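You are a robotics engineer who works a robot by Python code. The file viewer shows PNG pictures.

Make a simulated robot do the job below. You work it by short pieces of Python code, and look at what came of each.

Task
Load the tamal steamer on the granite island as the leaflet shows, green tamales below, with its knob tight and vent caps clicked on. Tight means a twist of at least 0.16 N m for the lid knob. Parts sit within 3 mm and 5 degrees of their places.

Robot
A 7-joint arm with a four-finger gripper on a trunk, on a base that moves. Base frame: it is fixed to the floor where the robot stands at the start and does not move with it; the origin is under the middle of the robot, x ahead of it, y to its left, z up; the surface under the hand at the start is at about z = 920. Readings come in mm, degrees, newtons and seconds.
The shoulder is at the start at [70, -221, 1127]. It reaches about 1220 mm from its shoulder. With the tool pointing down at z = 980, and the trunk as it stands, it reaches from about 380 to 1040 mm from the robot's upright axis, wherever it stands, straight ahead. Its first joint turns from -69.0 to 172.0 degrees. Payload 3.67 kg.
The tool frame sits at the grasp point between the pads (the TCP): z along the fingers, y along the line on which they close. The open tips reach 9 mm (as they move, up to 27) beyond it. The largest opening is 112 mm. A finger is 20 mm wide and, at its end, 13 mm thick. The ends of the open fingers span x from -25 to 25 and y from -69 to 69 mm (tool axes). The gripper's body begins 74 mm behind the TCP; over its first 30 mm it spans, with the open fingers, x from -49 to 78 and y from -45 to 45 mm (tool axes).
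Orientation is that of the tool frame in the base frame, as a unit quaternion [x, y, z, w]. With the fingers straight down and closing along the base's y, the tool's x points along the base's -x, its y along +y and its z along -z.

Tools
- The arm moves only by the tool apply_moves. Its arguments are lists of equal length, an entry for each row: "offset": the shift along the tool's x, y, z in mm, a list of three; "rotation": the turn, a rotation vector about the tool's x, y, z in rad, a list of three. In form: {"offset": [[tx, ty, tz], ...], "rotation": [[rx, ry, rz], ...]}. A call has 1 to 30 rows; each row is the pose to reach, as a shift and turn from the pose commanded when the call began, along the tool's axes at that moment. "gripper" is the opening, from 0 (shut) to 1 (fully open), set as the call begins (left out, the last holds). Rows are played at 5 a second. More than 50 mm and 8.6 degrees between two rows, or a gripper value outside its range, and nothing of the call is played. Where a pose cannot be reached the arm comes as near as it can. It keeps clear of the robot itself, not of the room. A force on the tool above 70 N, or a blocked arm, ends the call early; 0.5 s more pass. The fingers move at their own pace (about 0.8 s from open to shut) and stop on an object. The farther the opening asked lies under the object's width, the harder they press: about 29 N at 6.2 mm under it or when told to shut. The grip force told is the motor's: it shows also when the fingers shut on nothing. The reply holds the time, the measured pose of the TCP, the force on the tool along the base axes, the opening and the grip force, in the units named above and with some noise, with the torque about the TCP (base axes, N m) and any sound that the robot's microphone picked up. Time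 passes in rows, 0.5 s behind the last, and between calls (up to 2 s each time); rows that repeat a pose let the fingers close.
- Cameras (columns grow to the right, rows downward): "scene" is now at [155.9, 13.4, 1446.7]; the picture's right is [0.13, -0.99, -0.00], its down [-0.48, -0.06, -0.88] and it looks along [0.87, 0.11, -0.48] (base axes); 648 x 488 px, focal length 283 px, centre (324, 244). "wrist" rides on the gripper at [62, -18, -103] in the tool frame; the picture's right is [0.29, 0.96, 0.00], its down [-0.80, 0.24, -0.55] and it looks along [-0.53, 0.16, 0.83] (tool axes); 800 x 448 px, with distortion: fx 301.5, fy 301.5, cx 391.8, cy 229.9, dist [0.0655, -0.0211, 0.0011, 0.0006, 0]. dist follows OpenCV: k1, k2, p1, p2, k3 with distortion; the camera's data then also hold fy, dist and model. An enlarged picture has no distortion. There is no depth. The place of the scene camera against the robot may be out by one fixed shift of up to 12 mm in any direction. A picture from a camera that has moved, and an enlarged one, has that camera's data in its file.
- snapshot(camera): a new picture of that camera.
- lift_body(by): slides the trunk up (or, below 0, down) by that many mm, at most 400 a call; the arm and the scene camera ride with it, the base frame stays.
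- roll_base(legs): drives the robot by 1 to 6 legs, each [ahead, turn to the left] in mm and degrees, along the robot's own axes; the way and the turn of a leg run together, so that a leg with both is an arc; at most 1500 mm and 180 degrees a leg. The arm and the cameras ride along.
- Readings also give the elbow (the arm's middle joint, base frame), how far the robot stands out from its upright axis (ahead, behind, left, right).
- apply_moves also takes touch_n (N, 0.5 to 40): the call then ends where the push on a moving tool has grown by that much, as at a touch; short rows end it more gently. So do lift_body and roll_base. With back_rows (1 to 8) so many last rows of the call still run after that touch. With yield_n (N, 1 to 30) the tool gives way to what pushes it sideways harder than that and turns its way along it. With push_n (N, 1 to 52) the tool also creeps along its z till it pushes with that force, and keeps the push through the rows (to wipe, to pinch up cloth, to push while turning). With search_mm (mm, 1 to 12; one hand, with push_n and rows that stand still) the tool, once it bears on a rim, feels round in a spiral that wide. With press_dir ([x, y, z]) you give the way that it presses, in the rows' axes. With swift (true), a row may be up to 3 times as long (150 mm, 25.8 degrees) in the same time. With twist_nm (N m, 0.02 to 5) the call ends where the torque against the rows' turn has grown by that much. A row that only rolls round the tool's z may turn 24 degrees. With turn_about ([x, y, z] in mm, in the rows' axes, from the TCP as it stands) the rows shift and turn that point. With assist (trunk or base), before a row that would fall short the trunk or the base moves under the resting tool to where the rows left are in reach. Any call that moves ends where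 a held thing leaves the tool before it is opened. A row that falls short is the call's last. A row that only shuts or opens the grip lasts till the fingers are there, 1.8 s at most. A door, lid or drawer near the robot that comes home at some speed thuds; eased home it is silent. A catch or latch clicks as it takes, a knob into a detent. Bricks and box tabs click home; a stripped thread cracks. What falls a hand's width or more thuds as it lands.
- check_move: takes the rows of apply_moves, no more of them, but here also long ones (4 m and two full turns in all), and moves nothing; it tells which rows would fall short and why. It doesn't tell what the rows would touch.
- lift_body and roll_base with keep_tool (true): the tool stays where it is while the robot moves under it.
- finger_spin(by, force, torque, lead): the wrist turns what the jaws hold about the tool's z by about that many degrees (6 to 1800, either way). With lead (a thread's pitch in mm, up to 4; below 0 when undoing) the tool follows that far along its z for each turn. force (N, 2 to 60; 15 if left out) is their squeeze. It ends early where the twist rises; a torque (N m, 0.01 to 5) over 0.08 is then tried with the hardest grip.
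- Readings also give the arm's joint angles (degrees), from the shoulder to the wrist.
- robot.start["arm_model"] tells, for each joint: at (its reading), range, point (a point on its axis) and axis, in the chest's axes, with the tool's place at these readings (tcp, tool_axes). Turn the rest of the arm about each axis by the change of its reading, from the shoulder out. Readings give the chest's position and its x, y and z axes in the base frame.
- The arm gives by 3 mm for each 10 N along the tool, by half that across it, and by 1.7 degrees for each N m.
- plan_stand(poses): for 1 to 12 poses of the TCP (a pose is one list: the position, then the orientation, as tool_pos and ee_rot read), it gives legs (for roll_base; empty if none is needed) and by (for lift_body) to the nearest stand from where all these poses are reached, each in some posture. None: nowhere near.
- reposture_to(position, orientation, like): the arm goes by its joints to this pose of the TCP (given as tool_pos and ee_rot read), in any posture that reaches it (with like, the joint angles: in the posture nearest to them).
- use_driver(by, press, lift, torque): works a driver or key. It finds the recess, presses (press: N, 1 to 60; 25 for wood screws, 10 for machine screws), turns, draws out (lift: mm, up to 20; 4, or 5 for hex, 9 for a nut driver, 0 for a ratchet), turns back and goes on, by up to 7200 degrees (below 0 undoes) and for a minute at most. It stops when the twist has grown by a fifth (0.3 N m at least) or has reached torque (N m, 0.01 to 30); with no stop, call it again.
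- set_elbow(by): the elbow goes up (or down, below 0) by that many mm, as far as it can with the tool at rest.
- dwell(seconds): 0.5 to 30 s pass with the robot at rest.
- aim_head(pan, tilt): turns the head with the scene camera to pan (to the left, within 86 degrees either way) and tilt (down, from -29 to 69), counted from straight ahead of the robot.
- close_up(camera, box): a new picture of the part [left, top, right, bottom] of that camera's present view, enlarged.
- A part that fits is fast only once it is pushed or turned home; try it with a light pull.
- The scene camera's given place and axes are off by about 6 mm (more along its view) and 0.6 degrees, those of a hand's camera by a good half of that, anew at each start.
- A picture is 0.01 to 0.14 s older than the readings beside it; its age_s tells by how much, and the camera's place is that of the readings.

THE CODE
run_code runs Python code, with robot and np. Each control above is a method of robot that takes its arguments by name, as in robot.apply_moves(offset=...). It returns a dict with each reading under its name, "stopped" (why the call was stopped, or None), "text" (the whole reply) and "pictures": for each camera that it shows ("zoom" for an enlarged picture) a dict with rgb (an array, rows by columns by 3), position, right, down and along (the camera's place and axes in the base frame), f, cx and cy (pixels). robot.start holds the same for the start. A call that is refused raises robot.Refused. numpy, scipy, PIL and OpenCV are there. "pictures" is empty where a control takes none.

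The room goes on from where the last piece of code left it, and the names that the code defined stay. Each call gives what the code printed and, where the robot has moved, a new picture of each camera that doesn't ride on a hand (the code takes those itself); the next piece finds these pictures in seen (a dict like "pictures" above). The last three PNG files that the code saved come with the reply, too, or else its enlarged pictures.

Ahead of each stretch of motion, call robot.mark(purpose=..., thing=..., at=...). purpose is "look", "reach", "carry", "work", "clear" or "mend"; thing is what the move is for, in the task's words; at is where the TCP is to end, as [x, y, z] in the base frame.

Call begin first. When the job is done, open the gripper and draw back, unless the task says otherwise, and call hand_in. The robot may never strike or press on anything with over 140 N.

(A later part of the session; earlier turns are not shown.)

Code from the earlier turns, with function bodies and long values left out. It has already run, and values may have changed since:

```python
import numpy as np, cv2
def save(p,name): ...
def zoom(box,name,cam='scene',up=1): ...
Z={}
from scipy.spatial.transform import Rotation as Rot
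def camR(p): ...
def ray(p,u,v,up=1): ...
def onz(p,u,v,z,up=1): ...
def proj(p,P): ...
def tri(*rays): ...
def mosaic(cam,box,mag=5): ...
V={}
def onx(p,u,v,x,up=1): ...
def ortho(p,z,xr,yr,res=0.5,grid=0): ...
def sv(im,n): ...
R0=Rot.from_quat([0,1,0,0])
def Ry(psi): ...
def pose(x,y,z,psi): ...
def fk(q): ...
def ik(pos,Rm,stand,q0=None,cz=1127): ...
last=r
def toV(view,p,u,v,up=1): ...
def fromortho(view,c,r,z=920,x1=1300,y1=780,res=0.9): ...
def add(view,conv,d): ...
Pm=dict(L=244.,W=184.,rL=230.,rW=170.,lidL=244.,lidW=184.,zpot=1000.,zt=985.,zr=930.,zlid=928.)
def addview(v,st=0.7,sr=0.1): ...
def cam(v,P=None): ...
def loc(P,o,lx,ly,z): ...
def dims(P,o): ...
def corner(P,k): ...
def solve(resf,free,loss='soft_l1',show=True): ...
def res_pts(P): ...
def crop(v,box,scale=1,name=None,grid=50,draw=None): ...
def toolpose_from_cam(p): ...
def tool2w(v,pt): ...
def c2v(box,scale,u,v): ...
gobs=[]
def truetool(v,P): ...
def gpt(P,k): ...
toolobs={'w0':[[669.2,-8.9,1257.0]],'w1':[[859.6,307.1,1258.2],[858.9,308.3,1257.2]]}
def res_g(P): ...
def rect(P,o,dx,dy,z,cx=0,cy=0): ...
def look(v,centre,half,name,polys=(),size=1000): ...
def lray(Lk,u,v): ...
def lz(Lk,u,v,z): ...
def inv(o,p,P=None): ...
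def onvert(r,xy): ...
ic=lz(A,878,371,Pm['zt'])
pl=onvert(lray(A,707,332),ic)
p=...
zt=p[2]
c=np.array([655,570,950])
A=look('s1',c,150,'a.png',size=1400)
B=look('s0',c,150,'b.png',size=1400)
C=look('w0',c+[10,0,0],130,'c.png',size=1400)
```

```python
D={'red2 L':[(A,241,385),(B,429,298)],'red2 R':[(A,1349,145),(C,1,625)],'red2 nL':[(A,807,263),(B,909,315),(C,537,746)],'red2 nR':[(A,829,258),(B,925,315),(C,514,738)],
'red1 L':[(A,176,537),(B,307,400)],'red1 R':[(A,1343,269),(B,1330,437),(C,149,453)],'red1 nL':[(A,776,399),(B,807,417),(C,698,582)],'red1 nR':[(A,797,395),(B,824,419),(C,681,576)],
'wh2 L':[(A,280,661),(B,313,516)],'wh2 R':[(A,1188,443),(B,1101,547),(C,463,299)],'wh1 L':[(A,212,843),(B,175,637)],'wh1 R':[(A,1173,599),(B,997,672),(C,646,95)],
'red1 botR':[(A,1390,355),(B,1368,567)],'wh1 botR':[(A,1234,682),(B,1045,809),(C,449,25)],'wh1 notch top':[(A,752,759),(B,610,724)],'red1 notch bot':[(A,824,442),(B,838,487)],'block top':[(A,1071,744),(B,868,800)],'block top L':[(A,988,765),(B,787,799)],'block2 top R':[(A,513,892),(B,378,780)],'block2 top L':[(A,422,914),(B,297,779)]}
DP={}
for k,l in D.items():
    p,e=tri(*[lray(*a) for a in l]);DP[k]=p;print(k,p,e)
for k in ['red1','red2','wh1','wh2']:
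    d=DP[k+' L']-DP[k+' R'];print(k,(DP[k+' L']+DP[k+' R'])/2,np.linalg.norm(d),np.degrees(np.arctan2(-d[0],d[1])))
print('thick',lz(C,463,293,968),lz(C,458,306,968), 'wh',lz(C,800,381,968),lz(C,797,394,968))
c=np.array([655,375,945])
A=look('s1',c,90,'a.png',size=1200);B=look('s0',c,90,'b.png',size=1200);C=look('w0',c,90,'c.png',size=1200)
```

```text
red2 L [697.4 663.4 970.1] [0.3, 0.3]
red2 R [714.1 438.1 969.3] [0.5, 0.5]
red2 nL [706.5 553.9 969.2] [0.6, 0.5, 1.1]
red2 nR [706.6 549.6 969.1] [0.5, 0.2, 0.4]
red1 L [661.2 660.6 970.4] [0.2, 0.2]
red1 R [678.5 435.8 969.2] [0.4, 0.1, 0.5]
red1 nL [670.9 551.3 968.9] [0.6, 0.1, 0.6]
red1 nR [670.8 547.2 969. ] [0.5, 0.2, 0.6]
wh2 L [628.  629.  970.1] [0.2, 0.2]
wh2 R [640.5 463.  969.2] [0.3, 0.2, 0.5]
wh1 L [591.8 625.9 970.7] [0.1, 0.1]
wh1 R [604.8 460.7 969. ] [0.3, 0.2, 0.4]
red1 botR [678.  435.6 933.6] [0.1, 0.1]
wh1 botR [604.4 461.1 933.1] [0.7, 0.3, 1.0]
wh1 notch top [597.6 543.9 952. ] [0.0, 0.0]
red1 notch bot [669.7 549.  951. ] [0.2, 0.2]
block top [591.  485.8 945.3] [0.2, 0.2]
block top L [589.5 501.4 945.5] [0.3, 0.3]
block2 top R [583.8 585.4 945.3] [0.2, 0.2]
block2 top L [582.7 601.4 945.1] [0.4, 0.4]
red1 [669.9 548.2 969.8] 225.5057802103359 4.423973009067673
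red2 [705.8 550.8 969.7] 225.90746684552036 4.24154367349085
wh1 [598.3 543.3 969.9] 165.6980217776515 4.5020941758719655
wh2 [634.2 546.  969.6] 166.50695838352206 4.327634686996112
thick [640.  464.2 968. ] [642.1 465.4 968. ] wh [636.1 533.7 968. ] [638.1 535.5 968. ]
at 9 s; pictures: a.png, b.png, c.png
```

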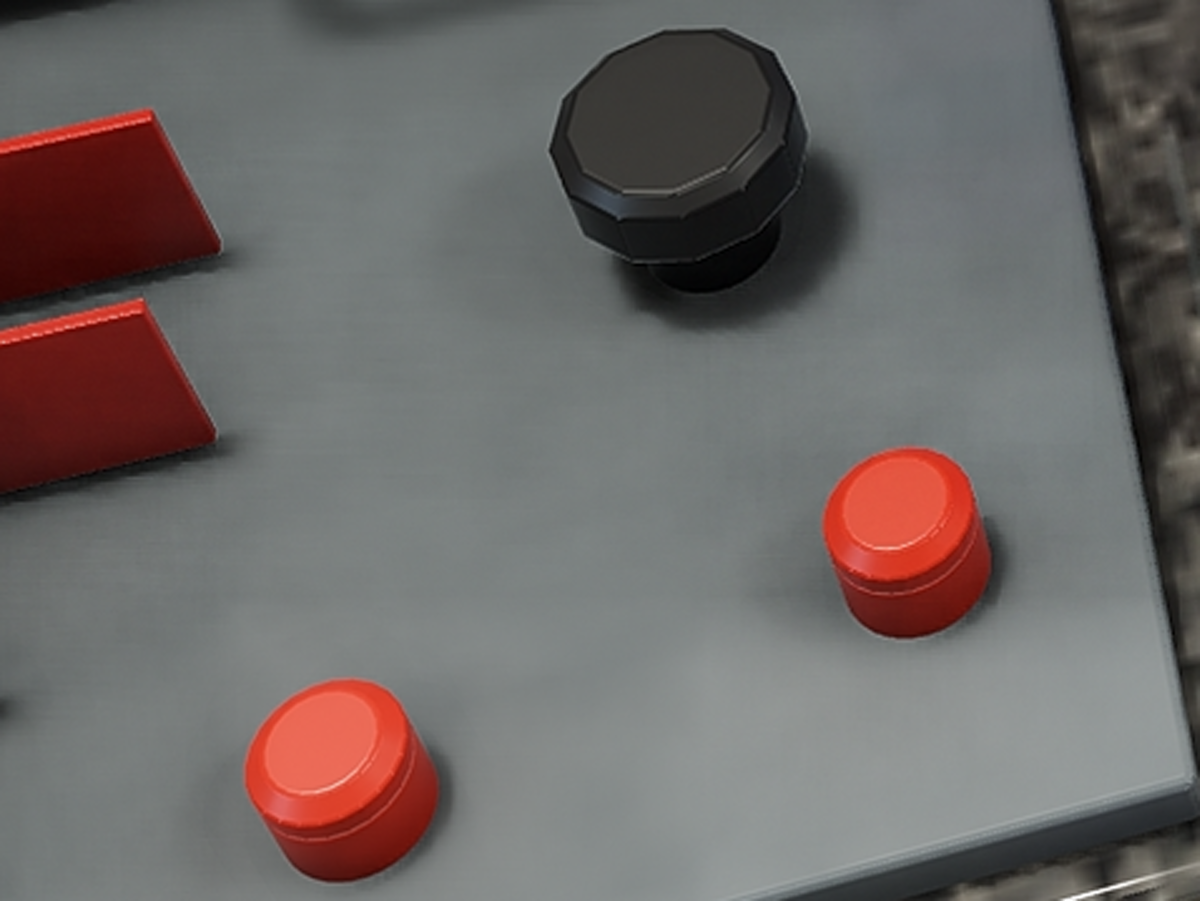

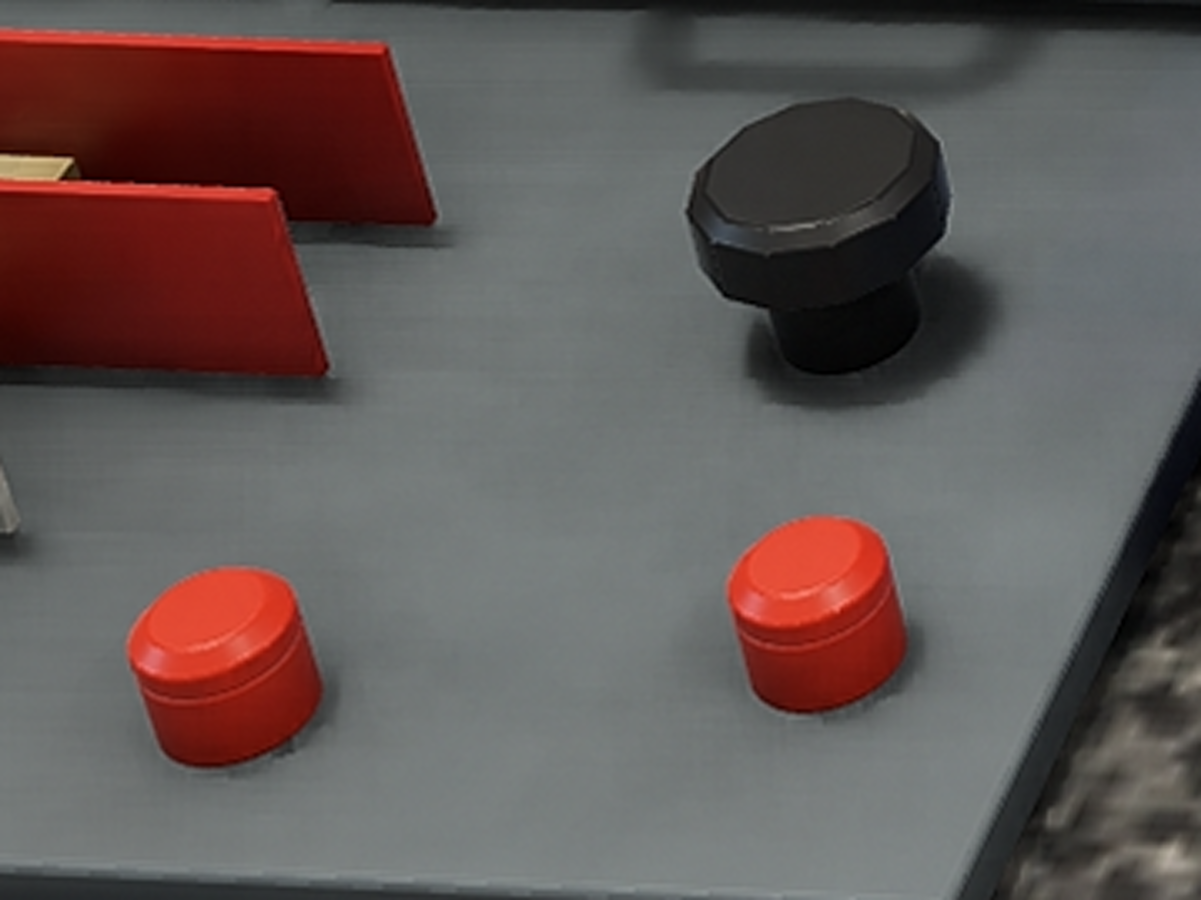

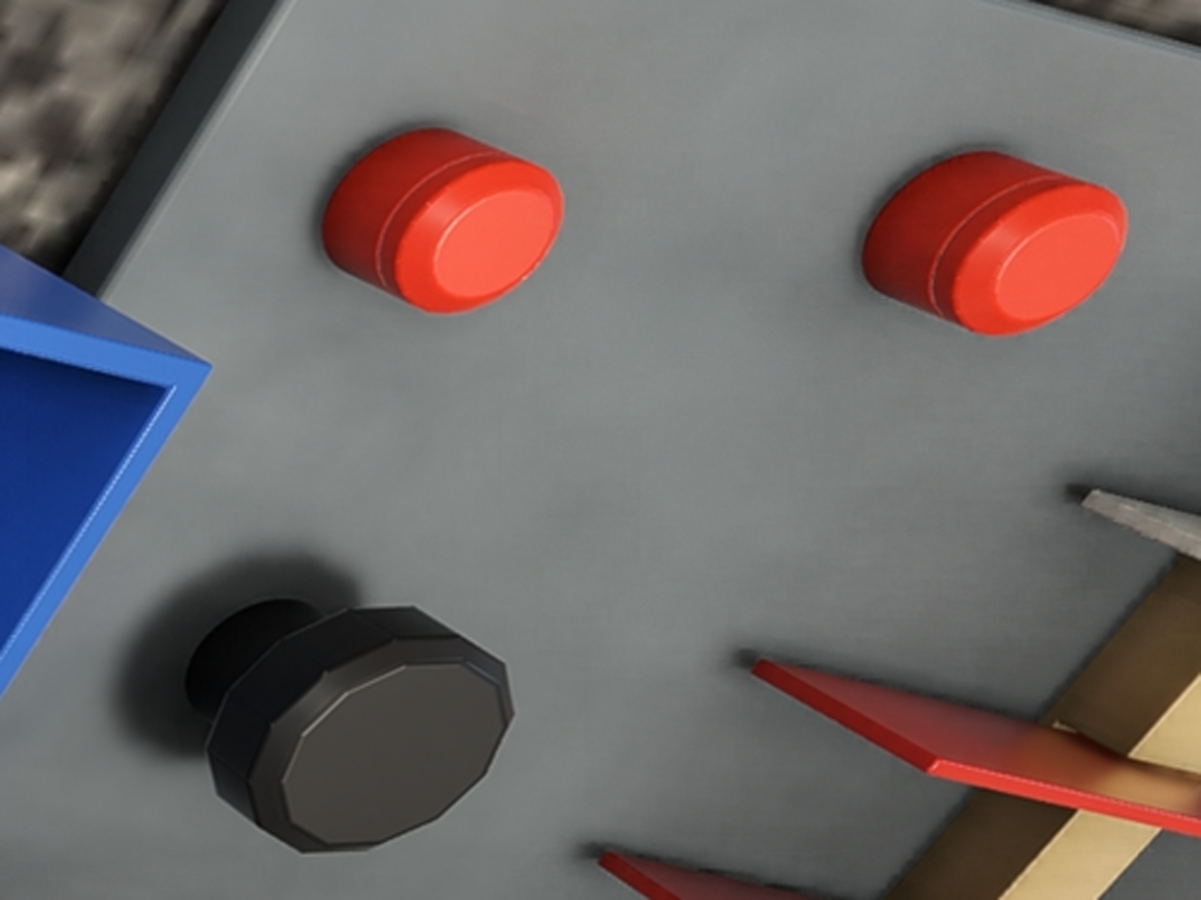

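```python
def circ(c,r,z=None,n=48,a0=0):
    t=np.radians(a0)+np.linspace(0,2*np.pi,n+1);return np.stack([c[0]+r*np.cos(t),c[1]+r*np.sin(t),np.full(n+1,c[2] if z is None else z)],1)
for k,l in {'cap1':[(A,896,501),(B,803,556),(C,494,242)],'cap2':[(A,321,741),(B,207,608),(C,1058,265)],'knob':[(A,669,115),(B,810,165),(C,392,753)]}.items():
    p,e=tri(*[lray(*a) for a in l]);DP[k]=p;print(k,p,e)
kz=DP['knob'][2]
for uv in [(282,782),(299,735),(346,690),(407,664),(462,662),(498,685),(502,726),(479,772),(432,816),(378,841),(325,843),(290,821)]:
    d=lz(C,*uv,kz)-DP['knob'];print(round(np.hypot(*d[:2]),1),round(np.degrees(np.arctan2(d[1],d[0])),1),end=' | ')
c1,c2,kn=DP['cap1'],DP['cap2'],DP['knob']
pol=[circ(c,11.5,z) for c in (c1,c2) for z in (929.5,c[2]-3)]+[circ(kn,19,kz-2,12,0),circ(kn,19,kz-13,12,0),circ(kn,10,929.5)]
look('s0',np.array([655,375,945]),90,'a.png',polys=pol,size=1200)
c=loc(Pm,'lid',0,35,940)
B=look('s0',c,60,'b.png',size=1200);C=look('w1',c,60,'c.png',size=1200)
```

```text
cap1 [633.4 331.5 950.7] [0.2, 0.3, 0.1]
cap2 [613.  411.1 950.6] [0.1, 0.2, 0.1]
knob [701.4 361.6 963.8] [0.2, 0.1, 0.3]
15.4 -53.4 | 15.4 -83.6 | 15.2 -115.6 | 15.0 -148.0 | 15.4 -178.9 | 15.8 151.2 | 15.6 122.5 | 15.5 93.4 | 15.8 62.0 | 16.2 33.9 | 16.2 4.9 | 15.9 -24.2 |
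at 9 s; pictures: a.png, b.png, c.png
```

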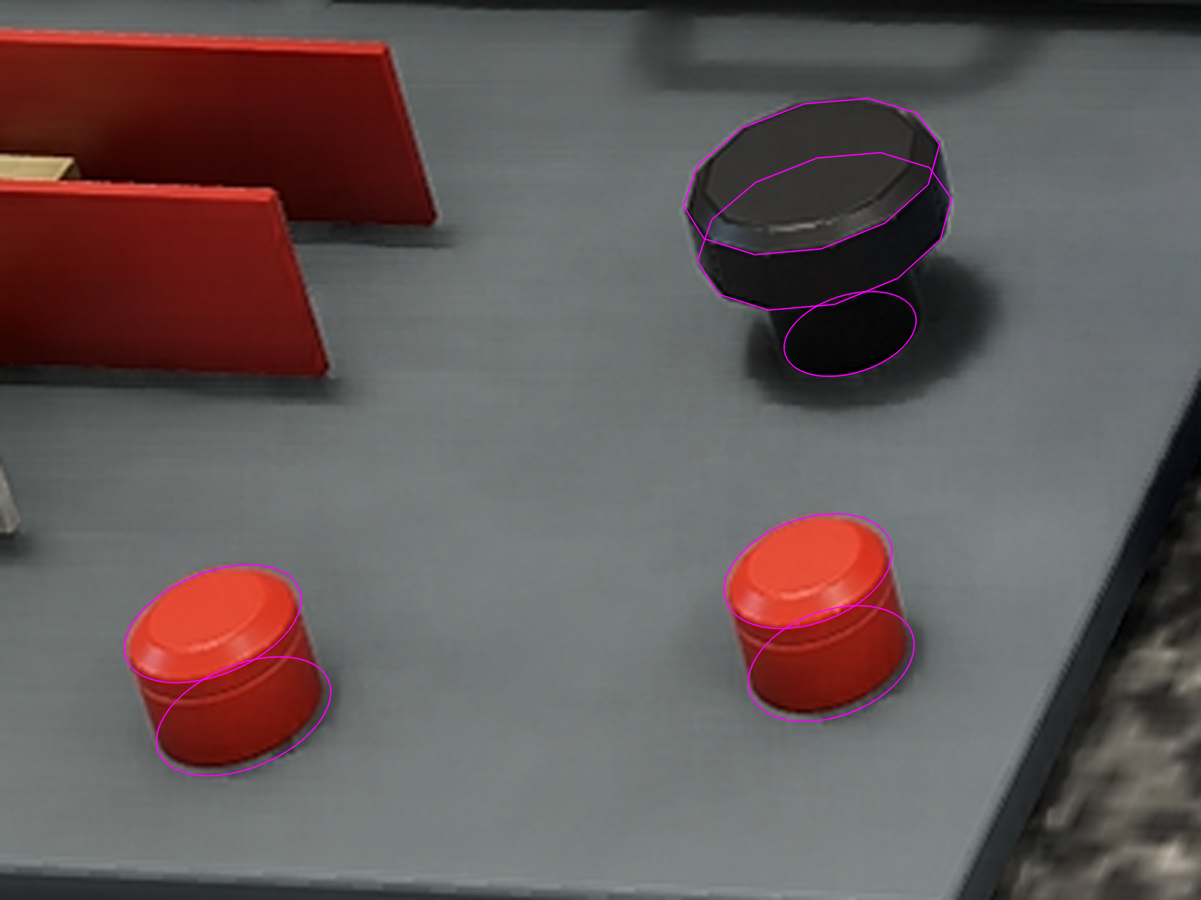

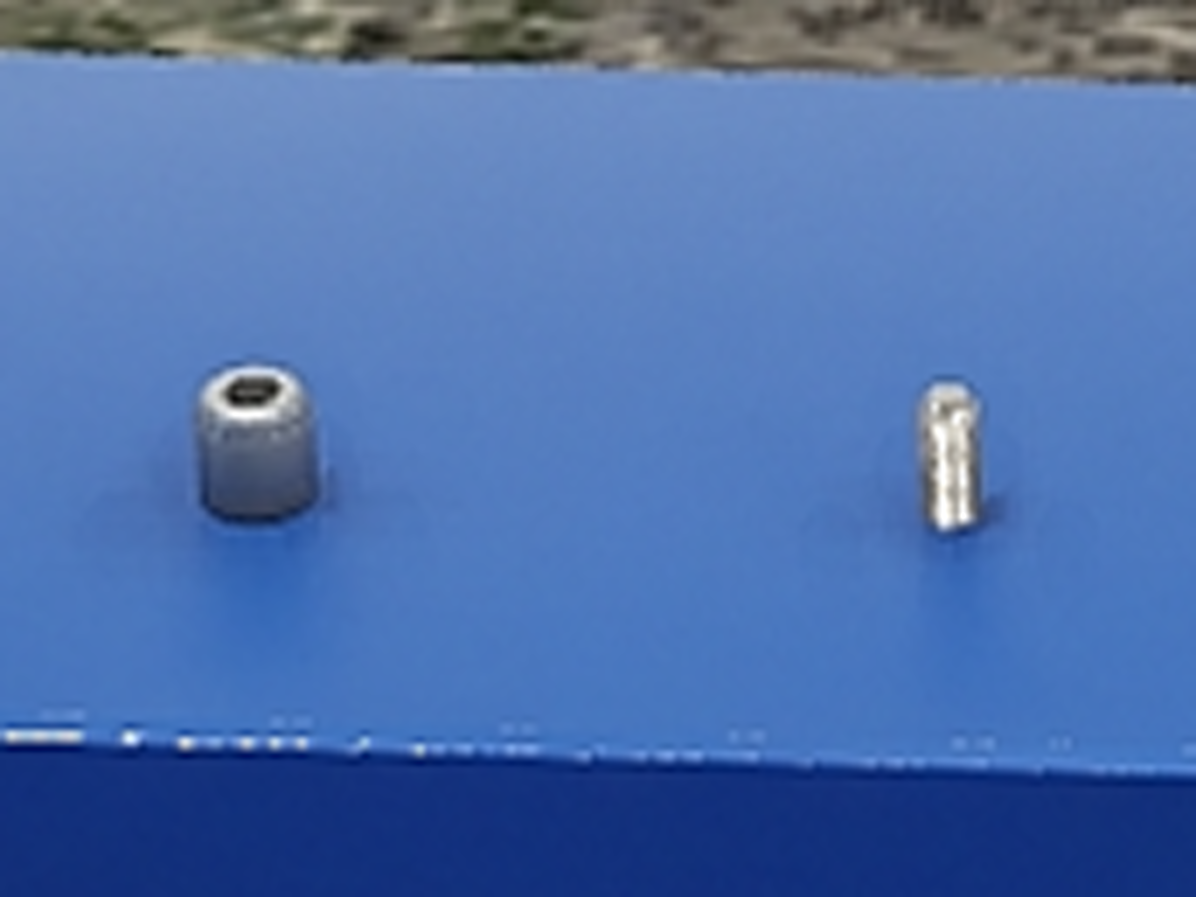

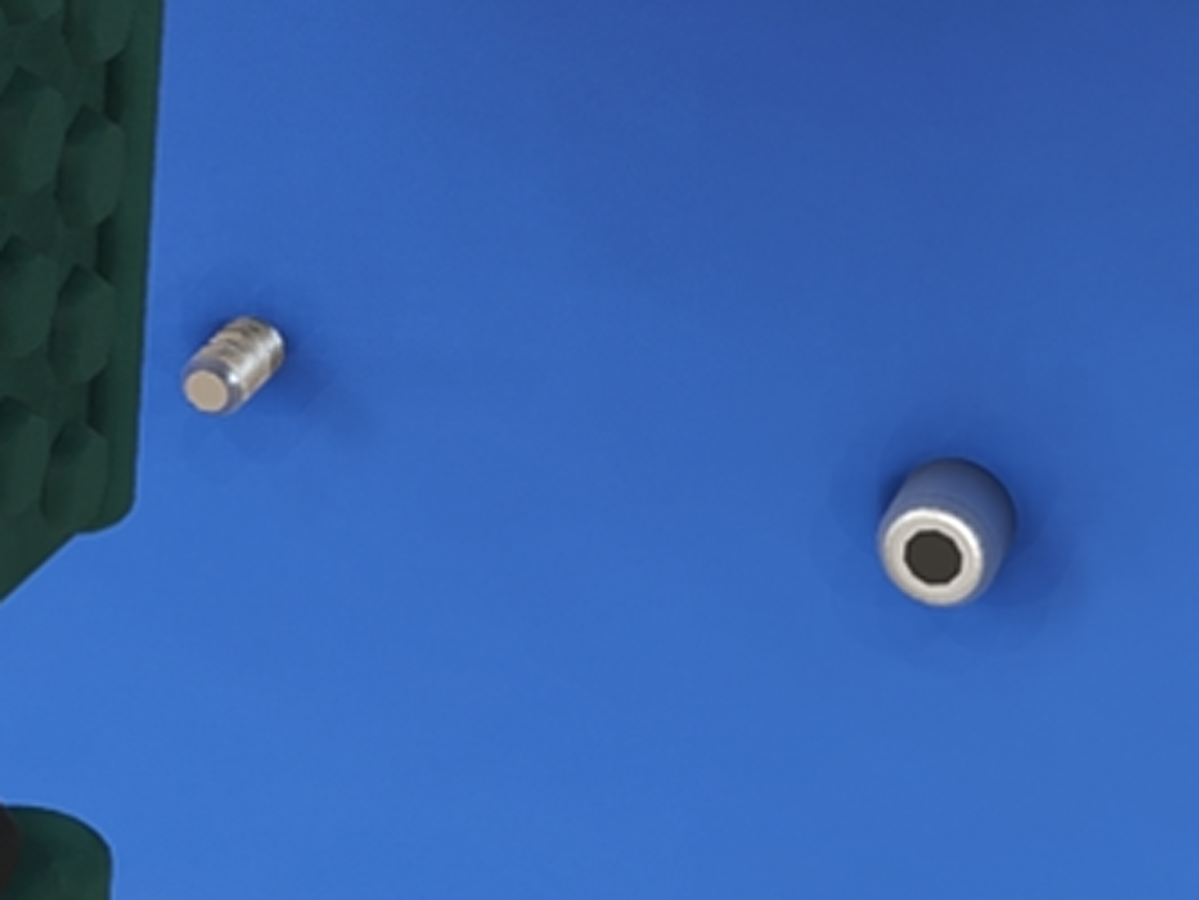

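```python
def yawof(Rq):
    M=(Rq*R0.inv()).as_matrix();return np.degrees(np.arctan2(M[1,0],M[0,0]))
def tiltof(Rq):
    z=Rq.as_matrix()[:,2];return np.degrees(z[:2])
CMD=dict(p=np.array([859.5,307.9,1257.8]),R=Ry(1.85))
LOG=[]
def tipdepth(w): return 9+np.sqrt(55.4**2-(w/2-14.9)**2)-37.3
def play(poses,grip=None,quiet=False,**kw):
    global last
    p0,Rc=CMD['p'],CMD['R']
    off=[[float(a) for a in Rc.inv().apply(p-p0)] for p,_ in poses];rot=[[float(a) for a in (Rc.inv()*Rq).as_rotvec()] for _,Rq in poses]
    if grip is not None: kw['gripper']=float(np.clip(grip/112.,0,1))
    r=robot.apply_moves(offset=off,rotation=rot,**kw);last=r
    Rm=Rot.from_quat(r['ee_rot'])
    if r['stopped'] or 'push_n' in kw or 'yield_n' in kw:
        CMD['p']=np.array(r['tool_pos'],float);CMD['R']=poses[-1][1] if (poses[-1][1].inv()*Rc).magnitude()<1e-3 else Rm
    else: CMD['p'],CMD['R']=np.array(poses[-1][0],float),poses[-1][1]
    LOG.append((poses[-1][0],r['tool_pos'],r['stopped']))
    known=('time_s','tool_pos','ee_rot','force:','torque','width','grasp_force','joint angles','elbow','trunk travel','robot x','stands out','chest','head pan')
    extra=[l for l in r['text'].split('\n') if not l.startswith(known)]
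    if not quiet: print('t=%.1f n=%d'%(r['time_s'],len(poses)),'pos',np.array(r['tool_pos']),'err',np.array(r['tool_pos'])-poses[-1][0],'yaw %.2f tilt'%yawof(Rm),np.round(tiltof(Rm),2).tolist(),'F',r['force'],'T',r['torque'],'w',r['width'],'g',r['grasp_force'],'q',r['joint angles'],'stopped',r['stopped'],extra)
    return r
def path(wps,R1=None,v=42,acc=14,rad=50,turn=(0.,1.),dmax=8.0,vend=None):
    """rounded polyline from the commanded pose; the turn is spread over the part turn=(from,to) of the way"""
    pts=[CMD['p']]+[np.array(w,float) for w in wps];Rc=CMD['R'];R1=Rc if R1 is None else (Ry(R1) if np.isscalar(R1) else R1)
    dense=[pts[0]];rads=rad if hasattr(rad,'__len__') else [rad]*len(wps)
    def line(a,b):
        n=max(2,int(np.linalg.norm(b-a)*2));dense.extend(a+(b-a)*t for t in np.linspace(0,1,n)[1:])
    for i in range(1,len(pts)-1):
        a,b,c=pts[i-1],pts[i],pts[i+1];la,lc=np.linalg.norm(a-b),np.linalg.norm(c-b)
        ra=min(rads[i-1],la*(0.5 if i>1 else 0.9));rc=min(rads[i-1],lc*(0.5 if i<len(pts)-2 else 0.9))
        s,e=b+(a-b)/la*ra,b+(c-b)/lc*rc;line(dense[-1],s)
        dense.extend((1-t)**2*s+2*t*(1-t)*b+t*t*e for t in np.linspace(0,1,int((ra+rc)*2)+2)[1:])
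    line(dense[-1],pts[-1]);dense=np.array(dense)
    S=np.r_[0,np.cumsum(np.linalg.norm(np.diff(dense,axis=0),axis=1))];Lt=max(S[-1],1e-6)
    rv=(Rc.inv()*R1).as_rotvec();ang=np.degrees(np.linalg.norm(rv))
    s=np.linspace(0,Lt,600);ds=s[1]
    u=np.clip((s/Lt-turn[0])/(turn[1]-turn[0]),0,1);wv=np.minimum(1,np.minimum(u,1-u)/0.2+0.0);wv[(u<=0)|(u>=1)]=0;fr=np.cumsum(wv);fr=fr/fr[-1]
    vm=np.minimum(v,dmax/np.maximum(np.gradient(fr,ds)*ang,1e-9));vm[0]=vm[-1]=0
    for i in range(1,600): vm[i]=min(vm[i],np.sqrt(vm[i-1]**2+2*acc*ds))
    for i in range(598,-1,-1): vm[i]=min(vm[i],np.sqrt(vm[i+1]**2+2*(vend or acc)*ds))
    T=np.r_[0,np.cumsum(ds/np.maximum((vm[1:]+vm[:-1])/2,1e-9))];n=int(np.ceil(T[-1]))
    out=[]
    for t in np.linspace(0,T[-1],n+1)[1:]:
        si=np.interp(t,T,s);out.append((np.array([np.interp(si,S,dense[:,k]) for k in range(3)]),Rc*Rot.from_rotvec(rv*np.interp(si,s,fr))))
    return out
def check(poses):
    p0,Rc=CMD['p'],CMD['R']
    return robot.check_move(offset=[[float(a) for a in Rc.inv().apply(p-p0)] for p,_ in poses],rotation=[[float(a) for a in (Rc.inv()*Rq).as_rotvec()] for _,Rq in poses])['text']
def hold(n=1,grip=None,**kw): return play([(CMD['p'].copy(),CMD['R'])]*n,grip=grip,**kw)
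def mark(purpose,thing,at): robot.mark(purpose=purpose,thing=thing,at=[round(float(a),1) for a in at])
g=loc(Pm,'t1',0,-87,987)
ps=path([g+[0,0,110],g],Pm['t1a'],turn=(0,.6),vend=7)
print(len(ps),g,check(ps))
mark('reach','first steamer tier',g)
play(ps,grip=32)
w=robot.snapshot(camera='wrist'); save(w['pictures']['wrist'],'w.png'); print(toolpose_from_cam(w['pictures']['wrist'])[0])
```

```text
12 [901.9 326.2 987. ] every row is in reach
t=11.4 n=12 pos [901.6 325.3 987.6] err [-0.3 -0.9  0.6] yaw 3.78 tilt [0.01, -0.23] F [0.0, 0.0, 0.1] T [0.04, -0.03, -0.02] w 31.8 g 0.1 q [146.1, -8.4, 18.8, 102.2, -5.8, -43.4, 22.4] stopped None ["joints allow a turn about the tool's z of: [30.0, -240.0]"]
[902.6 326.  987.7]
at 11 s; pictures: scene, w.png
```

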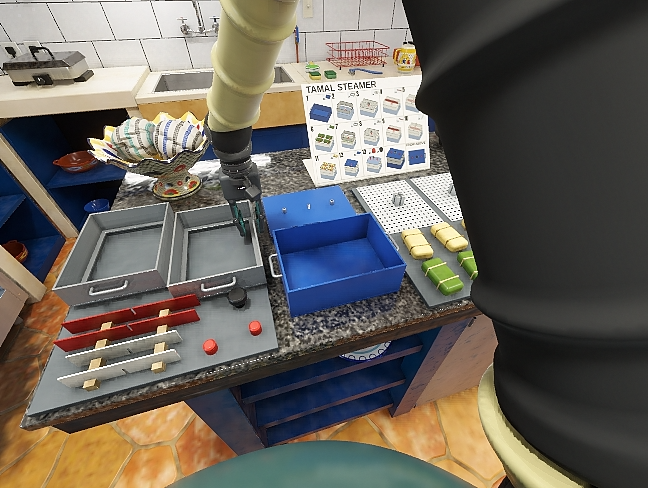

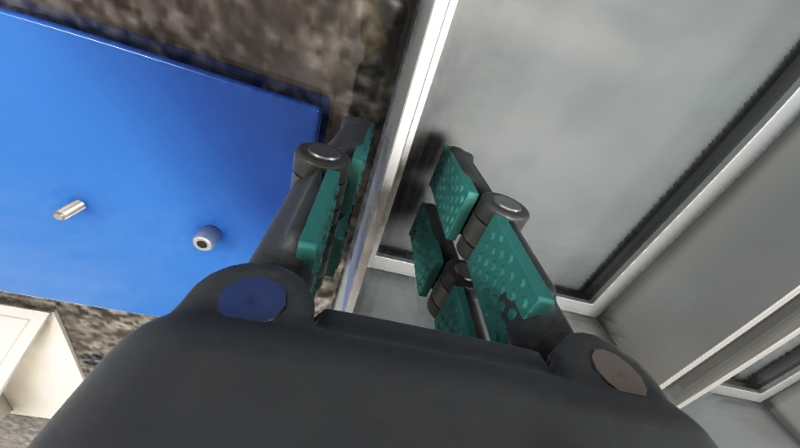

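```python
def view(name,camn,box,mag,tool=True):
    V[name]=mosaic(camn,box,mag);addview(name)
    if camn=='wrist' and tool:
        toolobs[name]=[last['tool_pos']];V[name]['cmd']=CMD['p'].copy();V[name]['ee']=last['ee_rot']
    return V[name]
view('w2','wrist',[0,0,800,448],2)
Pm.update(zledge=945.)
pol=[rect(Pm,'t1',Pm['L'],Pm['W'],Pm['zt']),rect(Pm,'t1',230,170,945),rect(Pm,'t1',210,150,945),rect(Pm,'lid',Pm['lidW'],Pm['lidL'],Pm['zlid']),circ(loc(Pm,'lid',0,70,948),6),circ(loc(Pm,'lid',0,0,950),3)]
def dense(p,n=40): return np.concatenate([np.linspace(a,b,n) for a,b in zip(p[:-1],p[1:])])
def overlay(v,pol,name,scale=1,box=None):
    c=cam(v) if isinstance(v,str) else v;dr=[]
    for p in pol:
        p=np.array(p)
        if 1<len(p)<10: p=dense(p)
        ok=((p-c['position'])@c['along'])>15
        for seg in np.split(np.arange(len(p)),np.where(np.diff(ok))[0]+1):
            if ok[seg[0]]: dr.append(np.clip(proj(c,p[seg]),-2e4,2e4))
    box=box or [0,0,c['rgb'].shape[1],c['rgb'].shape[0]]
    crop(c,box,scale,name,draw=dr);return dict(c=c,box=box,sc=scale)
A=overlay('w2',pol,'a.png')
```

```text
at 11 s; pictures: a.png
```

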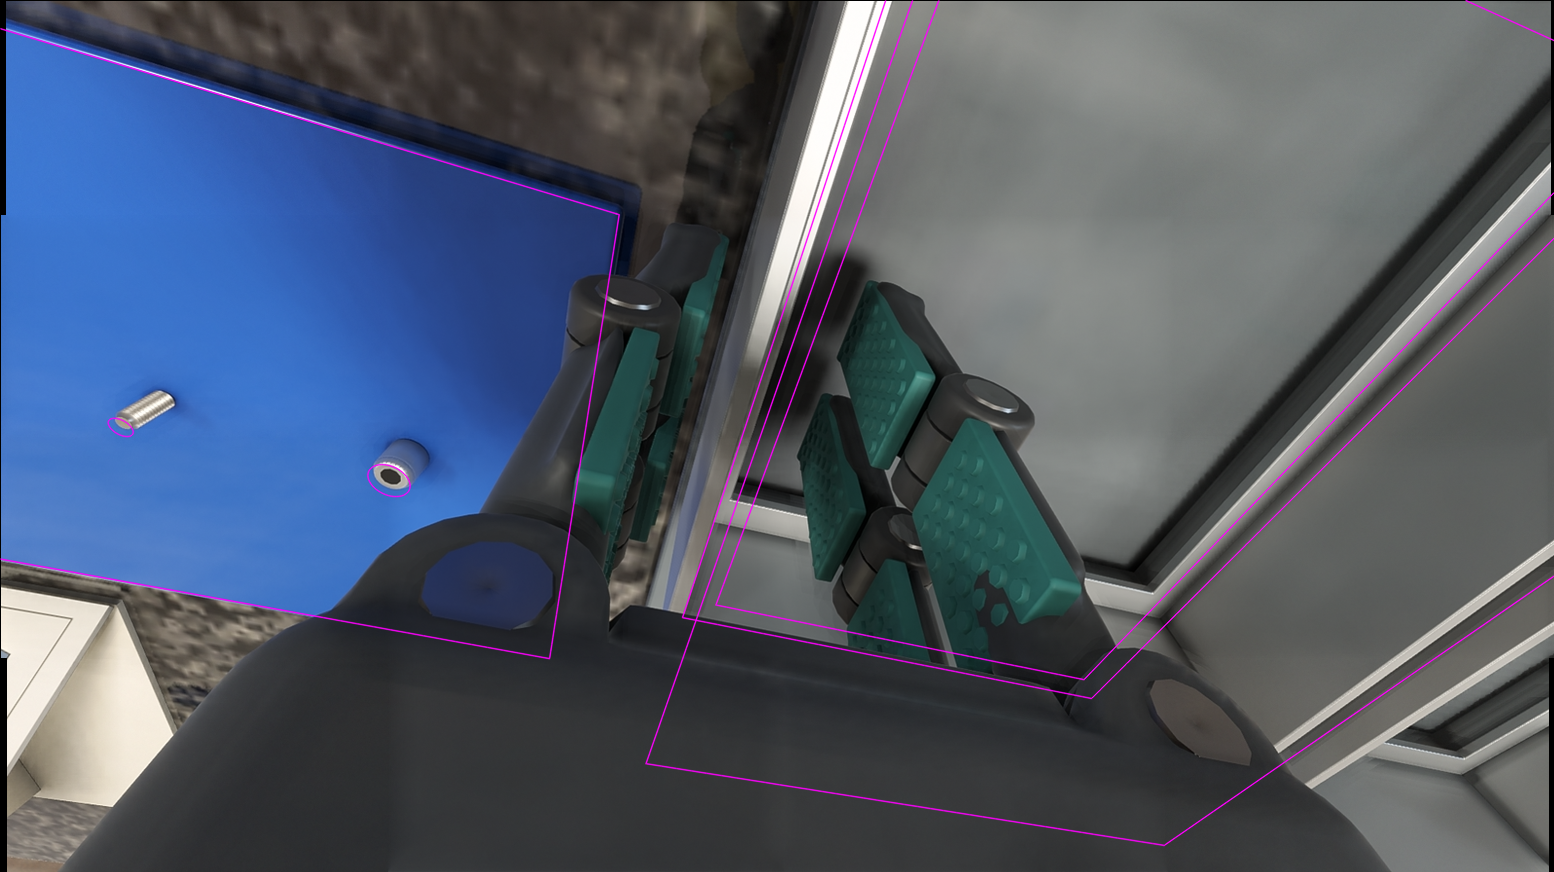

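```python
view('s2','scene',[40,150,420,400],4)
print(V['s2']['position'],V['s1']['position'])
pol=[rect(Pm,o,*dims(Pm,o)) for o in ['t1','t2','pot','lid']]+[circ(c,11,c[2]-3) for c in (c1,c2)]+[circ(kn,19,kz-2,12,4)]
A=overlay('s2',pol,'a.png')
B=look('s2',np.array([760,400,960]),130,'b.png',size=1300)
print(last['text'])
```

```text
[ 335.2  277.6 1420.1] [ 335.3  277.5 1420.1]
time_s: 11.4
tool_pos: [901.6, 325.3, 987.6]
ee_rot: [-0.033, 0.999, -0.002, 0.0]
force: [0.0, 0.0, 0.1]
torque: [0.04, -0.03, -0.02]
width: 31.8
grasp_force: 0.1
joint angles: [146.1, -8.4, 18.8, 102.2, -5.8, -43.4, 22.4]
elbow: [580.4, 173.0, 1531.0]
joints allow a turn about the tool's z of: [30.0, -240.0]
trunk travel left (down, up): [-575.0, 265.0]
robot x, y, heading: [192.3, 295.2, 2.2]
stands out: [779.0, 280.0, 300.0, 300.0]
chest position: [192.0, 296.7, 1126.6]
chest axes: [[0.9995, 0.0313, -0.0001], [-0.0313, 0.9995, 0.0001], [0.0001, -0.0001, 1.0]]
head pan, tilt: [-14.1, 43.9]
at 11 s; pictures: a.png, b.png
```

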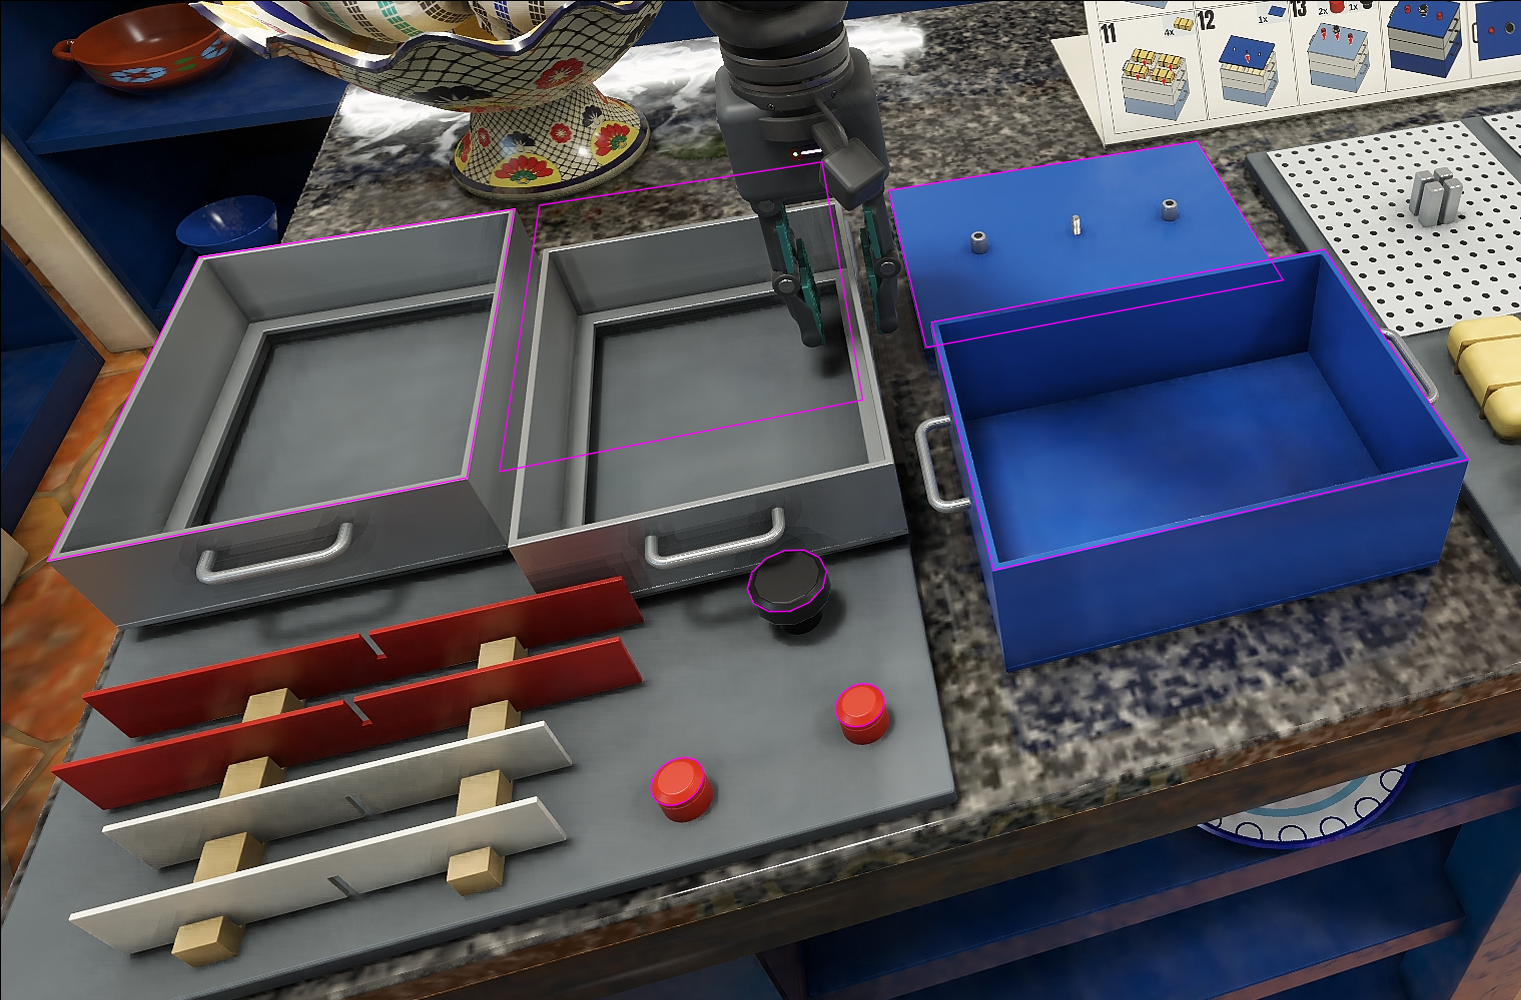

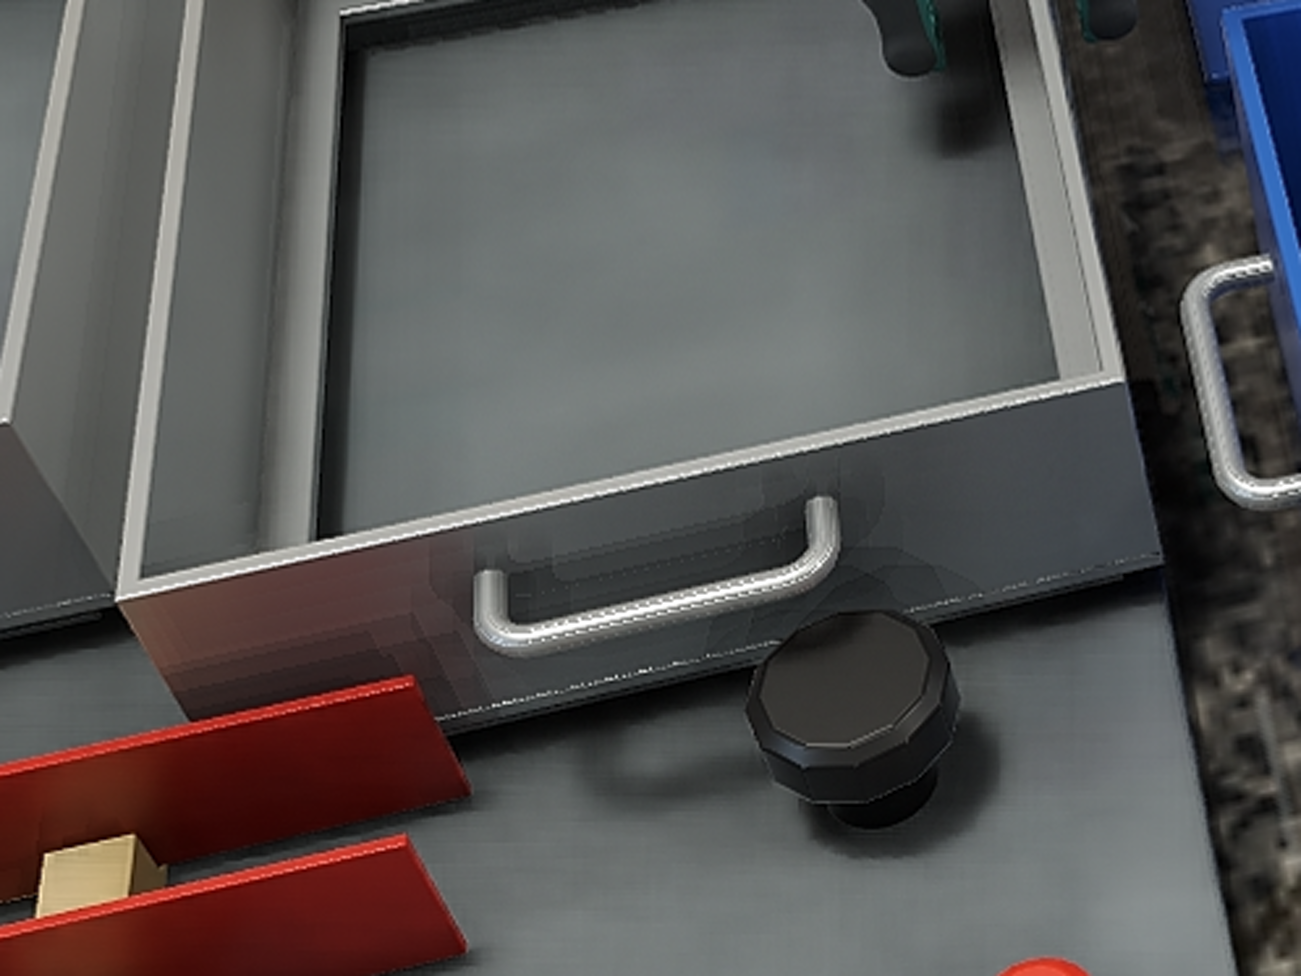

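```python
from scipy.ndimage import map_coordinates, gaussian_filter
def blur(v):
    if '_b' not in V[v]: V[v]['_b']=cv2.GaussianBlur(V[v]['rgb'].astype(np.float32),(0,0),0.8)
    return V[v]['_b']
def findedge(v,fn,n=24,R=3.,t=(0.05,0.95),thr=6,P=None):
    P=P or Pm;c=cam(v,P);a,b=fn(P);ts=np.linspace(t[0],t[1],n);X=a+(b-a)*ts[:,None]
    ok=((X-c['position'])@c['along'])>20;X=X[ok]
    if not len(X): return np.zeros((0,2))
    uv=proj(c,X);d=proj(c,X+(b-a)*1e-3)-uv;d/=np.linalg.norm(d,axis=1)[:,None];nr=np.stack([-d[:,1],d[:,0]],1)
    im=blur(v);H,Wd=im.shape[:2];ss=np.arange(-R-.5,R+.51,.25);out=[]
    for p,dd,nn in zip(uv,d,nr):
        if not(12<p[0]<Wd-12 and 12<p[1]<H-12): continue
        g=p+ss[:,None,None]*nn+np.arange(-4,4.1,1)[None,:,None]*dd
        val=cv2.remap(im,g[...,0].astype(np.float32),g[...,1].astype(np.float32),cv2.INTER_CUBIC).mean(1)
        gr=np.linalg.norm(val[4:]-val[:-4],axis=1);k=int(np.argmax(gr))
        if 0<k<len(gr)-1 and gr[k]>thr:
            dk=.5*(gr[k-1]-gr[k+1])/(gr[k-1]-2*gr[k]+gr[k+1]-1e-9);out.append(p+nn*(ss[k+2]+dk*.25))
    return np.array(out).reshape(-1,2)
def res_edges(P,E):
    C={v:cam(v,P) for v in set(e[0] for e in E)};out=[np.zeros(0)]
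    for v,fn,uv,sg in E:
        if not len(uv): continue
        c=C[v];a,b=fn(P);Rm=np.array([c['right'],c['down'],c['along']]);n=np.cross(Rm@(a-c['position']),Rm@(b-c['position']));n/=np.hypot(n[0],n[1])
        out.append((n[0]*(uv[:,0]-c['cx'])+n[1]*(uv[:,1]-c['cy'])+n[2]*c['f'])/sg)
    return np.concatenate(out)
def edgefit(spec,free,Rs=(4,2.5),extra=None,sg=1.,show=True):
    for R in Rs:
        E=[(s[0],s[1],findedge(s[0],s[1],R=R,**(s[2] if len(s)>2 else {})),sg) for s in spec]
        solve(lambda P:np.r_[res_edges(P,E),extra(P) if extra else []],free,loss='cauchy',show=show and R==Rs[-1])
    if show: print('edges n/mean/sd:',' '.join('%d/%.1f/%.1f'%(len(e[2]),np.median(res_edges(Pm,[e]))*sg,res_edges(Pm,[e]).std()*sg) if len(e[2]) else '-' for e in E))
    return E
def side(o,s,inset=0,dz=0):
    def fn(P):
        dx,dy,z=dims(P,o);r=rect(P,o,dx-2*inset,dy-2*inset,z+dz);i='NLFR'.index(s);return r[i],r[i+1]
    return fn
def ptfit(l,free,show=True):
    return solve(lambda P:np.concatenate([(proj(cam(v,P),fn(P))[0]-uv)/1.2 for v,fn,uv in l]),free,show=show)
_dims=dims
def dims(P,o):
    if o in('t1b',): return (P['L'],P['W'],P['zt'])
    return _dims(P,o)
Pm.update(t1bx=850.,t1by=405.,t1ba=4.)
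ptfit([('s2',lambda P,k=k:corner(P,'t1b.'+k),np.array(uv)) for k,uv in dict(NL=(509,543),NR=(893,462),FL=(543,251)).items()],['t1bx','t1by','t1ba'])
spec=[('s2',side(o,s,i)) for o in('t1b','t2','pot') for s in 'NLFR' for i in(0,4)]+[('s2',side('lid',s)) for s in 'LFR']
E=edgefit(spec,['t1bx','t1by','t1ba']+[f's2_{i}' for i in range(6)],Rs=(2,1.5))
pol=[rect(Pm,'t1b',Pm['L'],Pm['W'],Pm['zt']),rect(Pm,'t1b',230,170,945),rect(Pm,'t1b',210,150,945)]
A=overlay('w2',pol,'a.png')
```

```text
t1bx=846.57(0.86)  t1by=401.56(0.40)  t1ba=4.82(0.18)
t1bx=846.27(0.11)  t1by=400.92(0.15)  t1ba=4.69(0.08)  s2_0=2.24(0.18)  s2_1=-1.94(0.32)  s2_2=0.16(0.26)  s2_3=-0.15(0.02)  s2_4=-0.12(0.03)  s2_5=0.01(0.01)
edges n/mean/sd: 24/-0.0/0.0 24/-0.2/0.1 24/-0.7/0.1 6/-1.5/0.0 19/-0.6/0.4 24/-0.1/0.2 24/-0.6/0.5 15/-0.7/0.2 24/-0.2/0.1 24/-0.3/0.2 24/0.4/0.1 24/0.2/0.2 24/-0.7/0.3 24/-0.2/0.1 - - 24/-0.0/0.3 24/0.0/0.2 23/0.0/0.2 24/-0.5/0.0 16/0.0/0.4 24/-0.3/0.1 24/0.0/0.2 24/-0.4/0.2 4/-0.6/0.1 24/0.6/0.4 22/0.9/0.1
at 11 s; pictures: a.png
```

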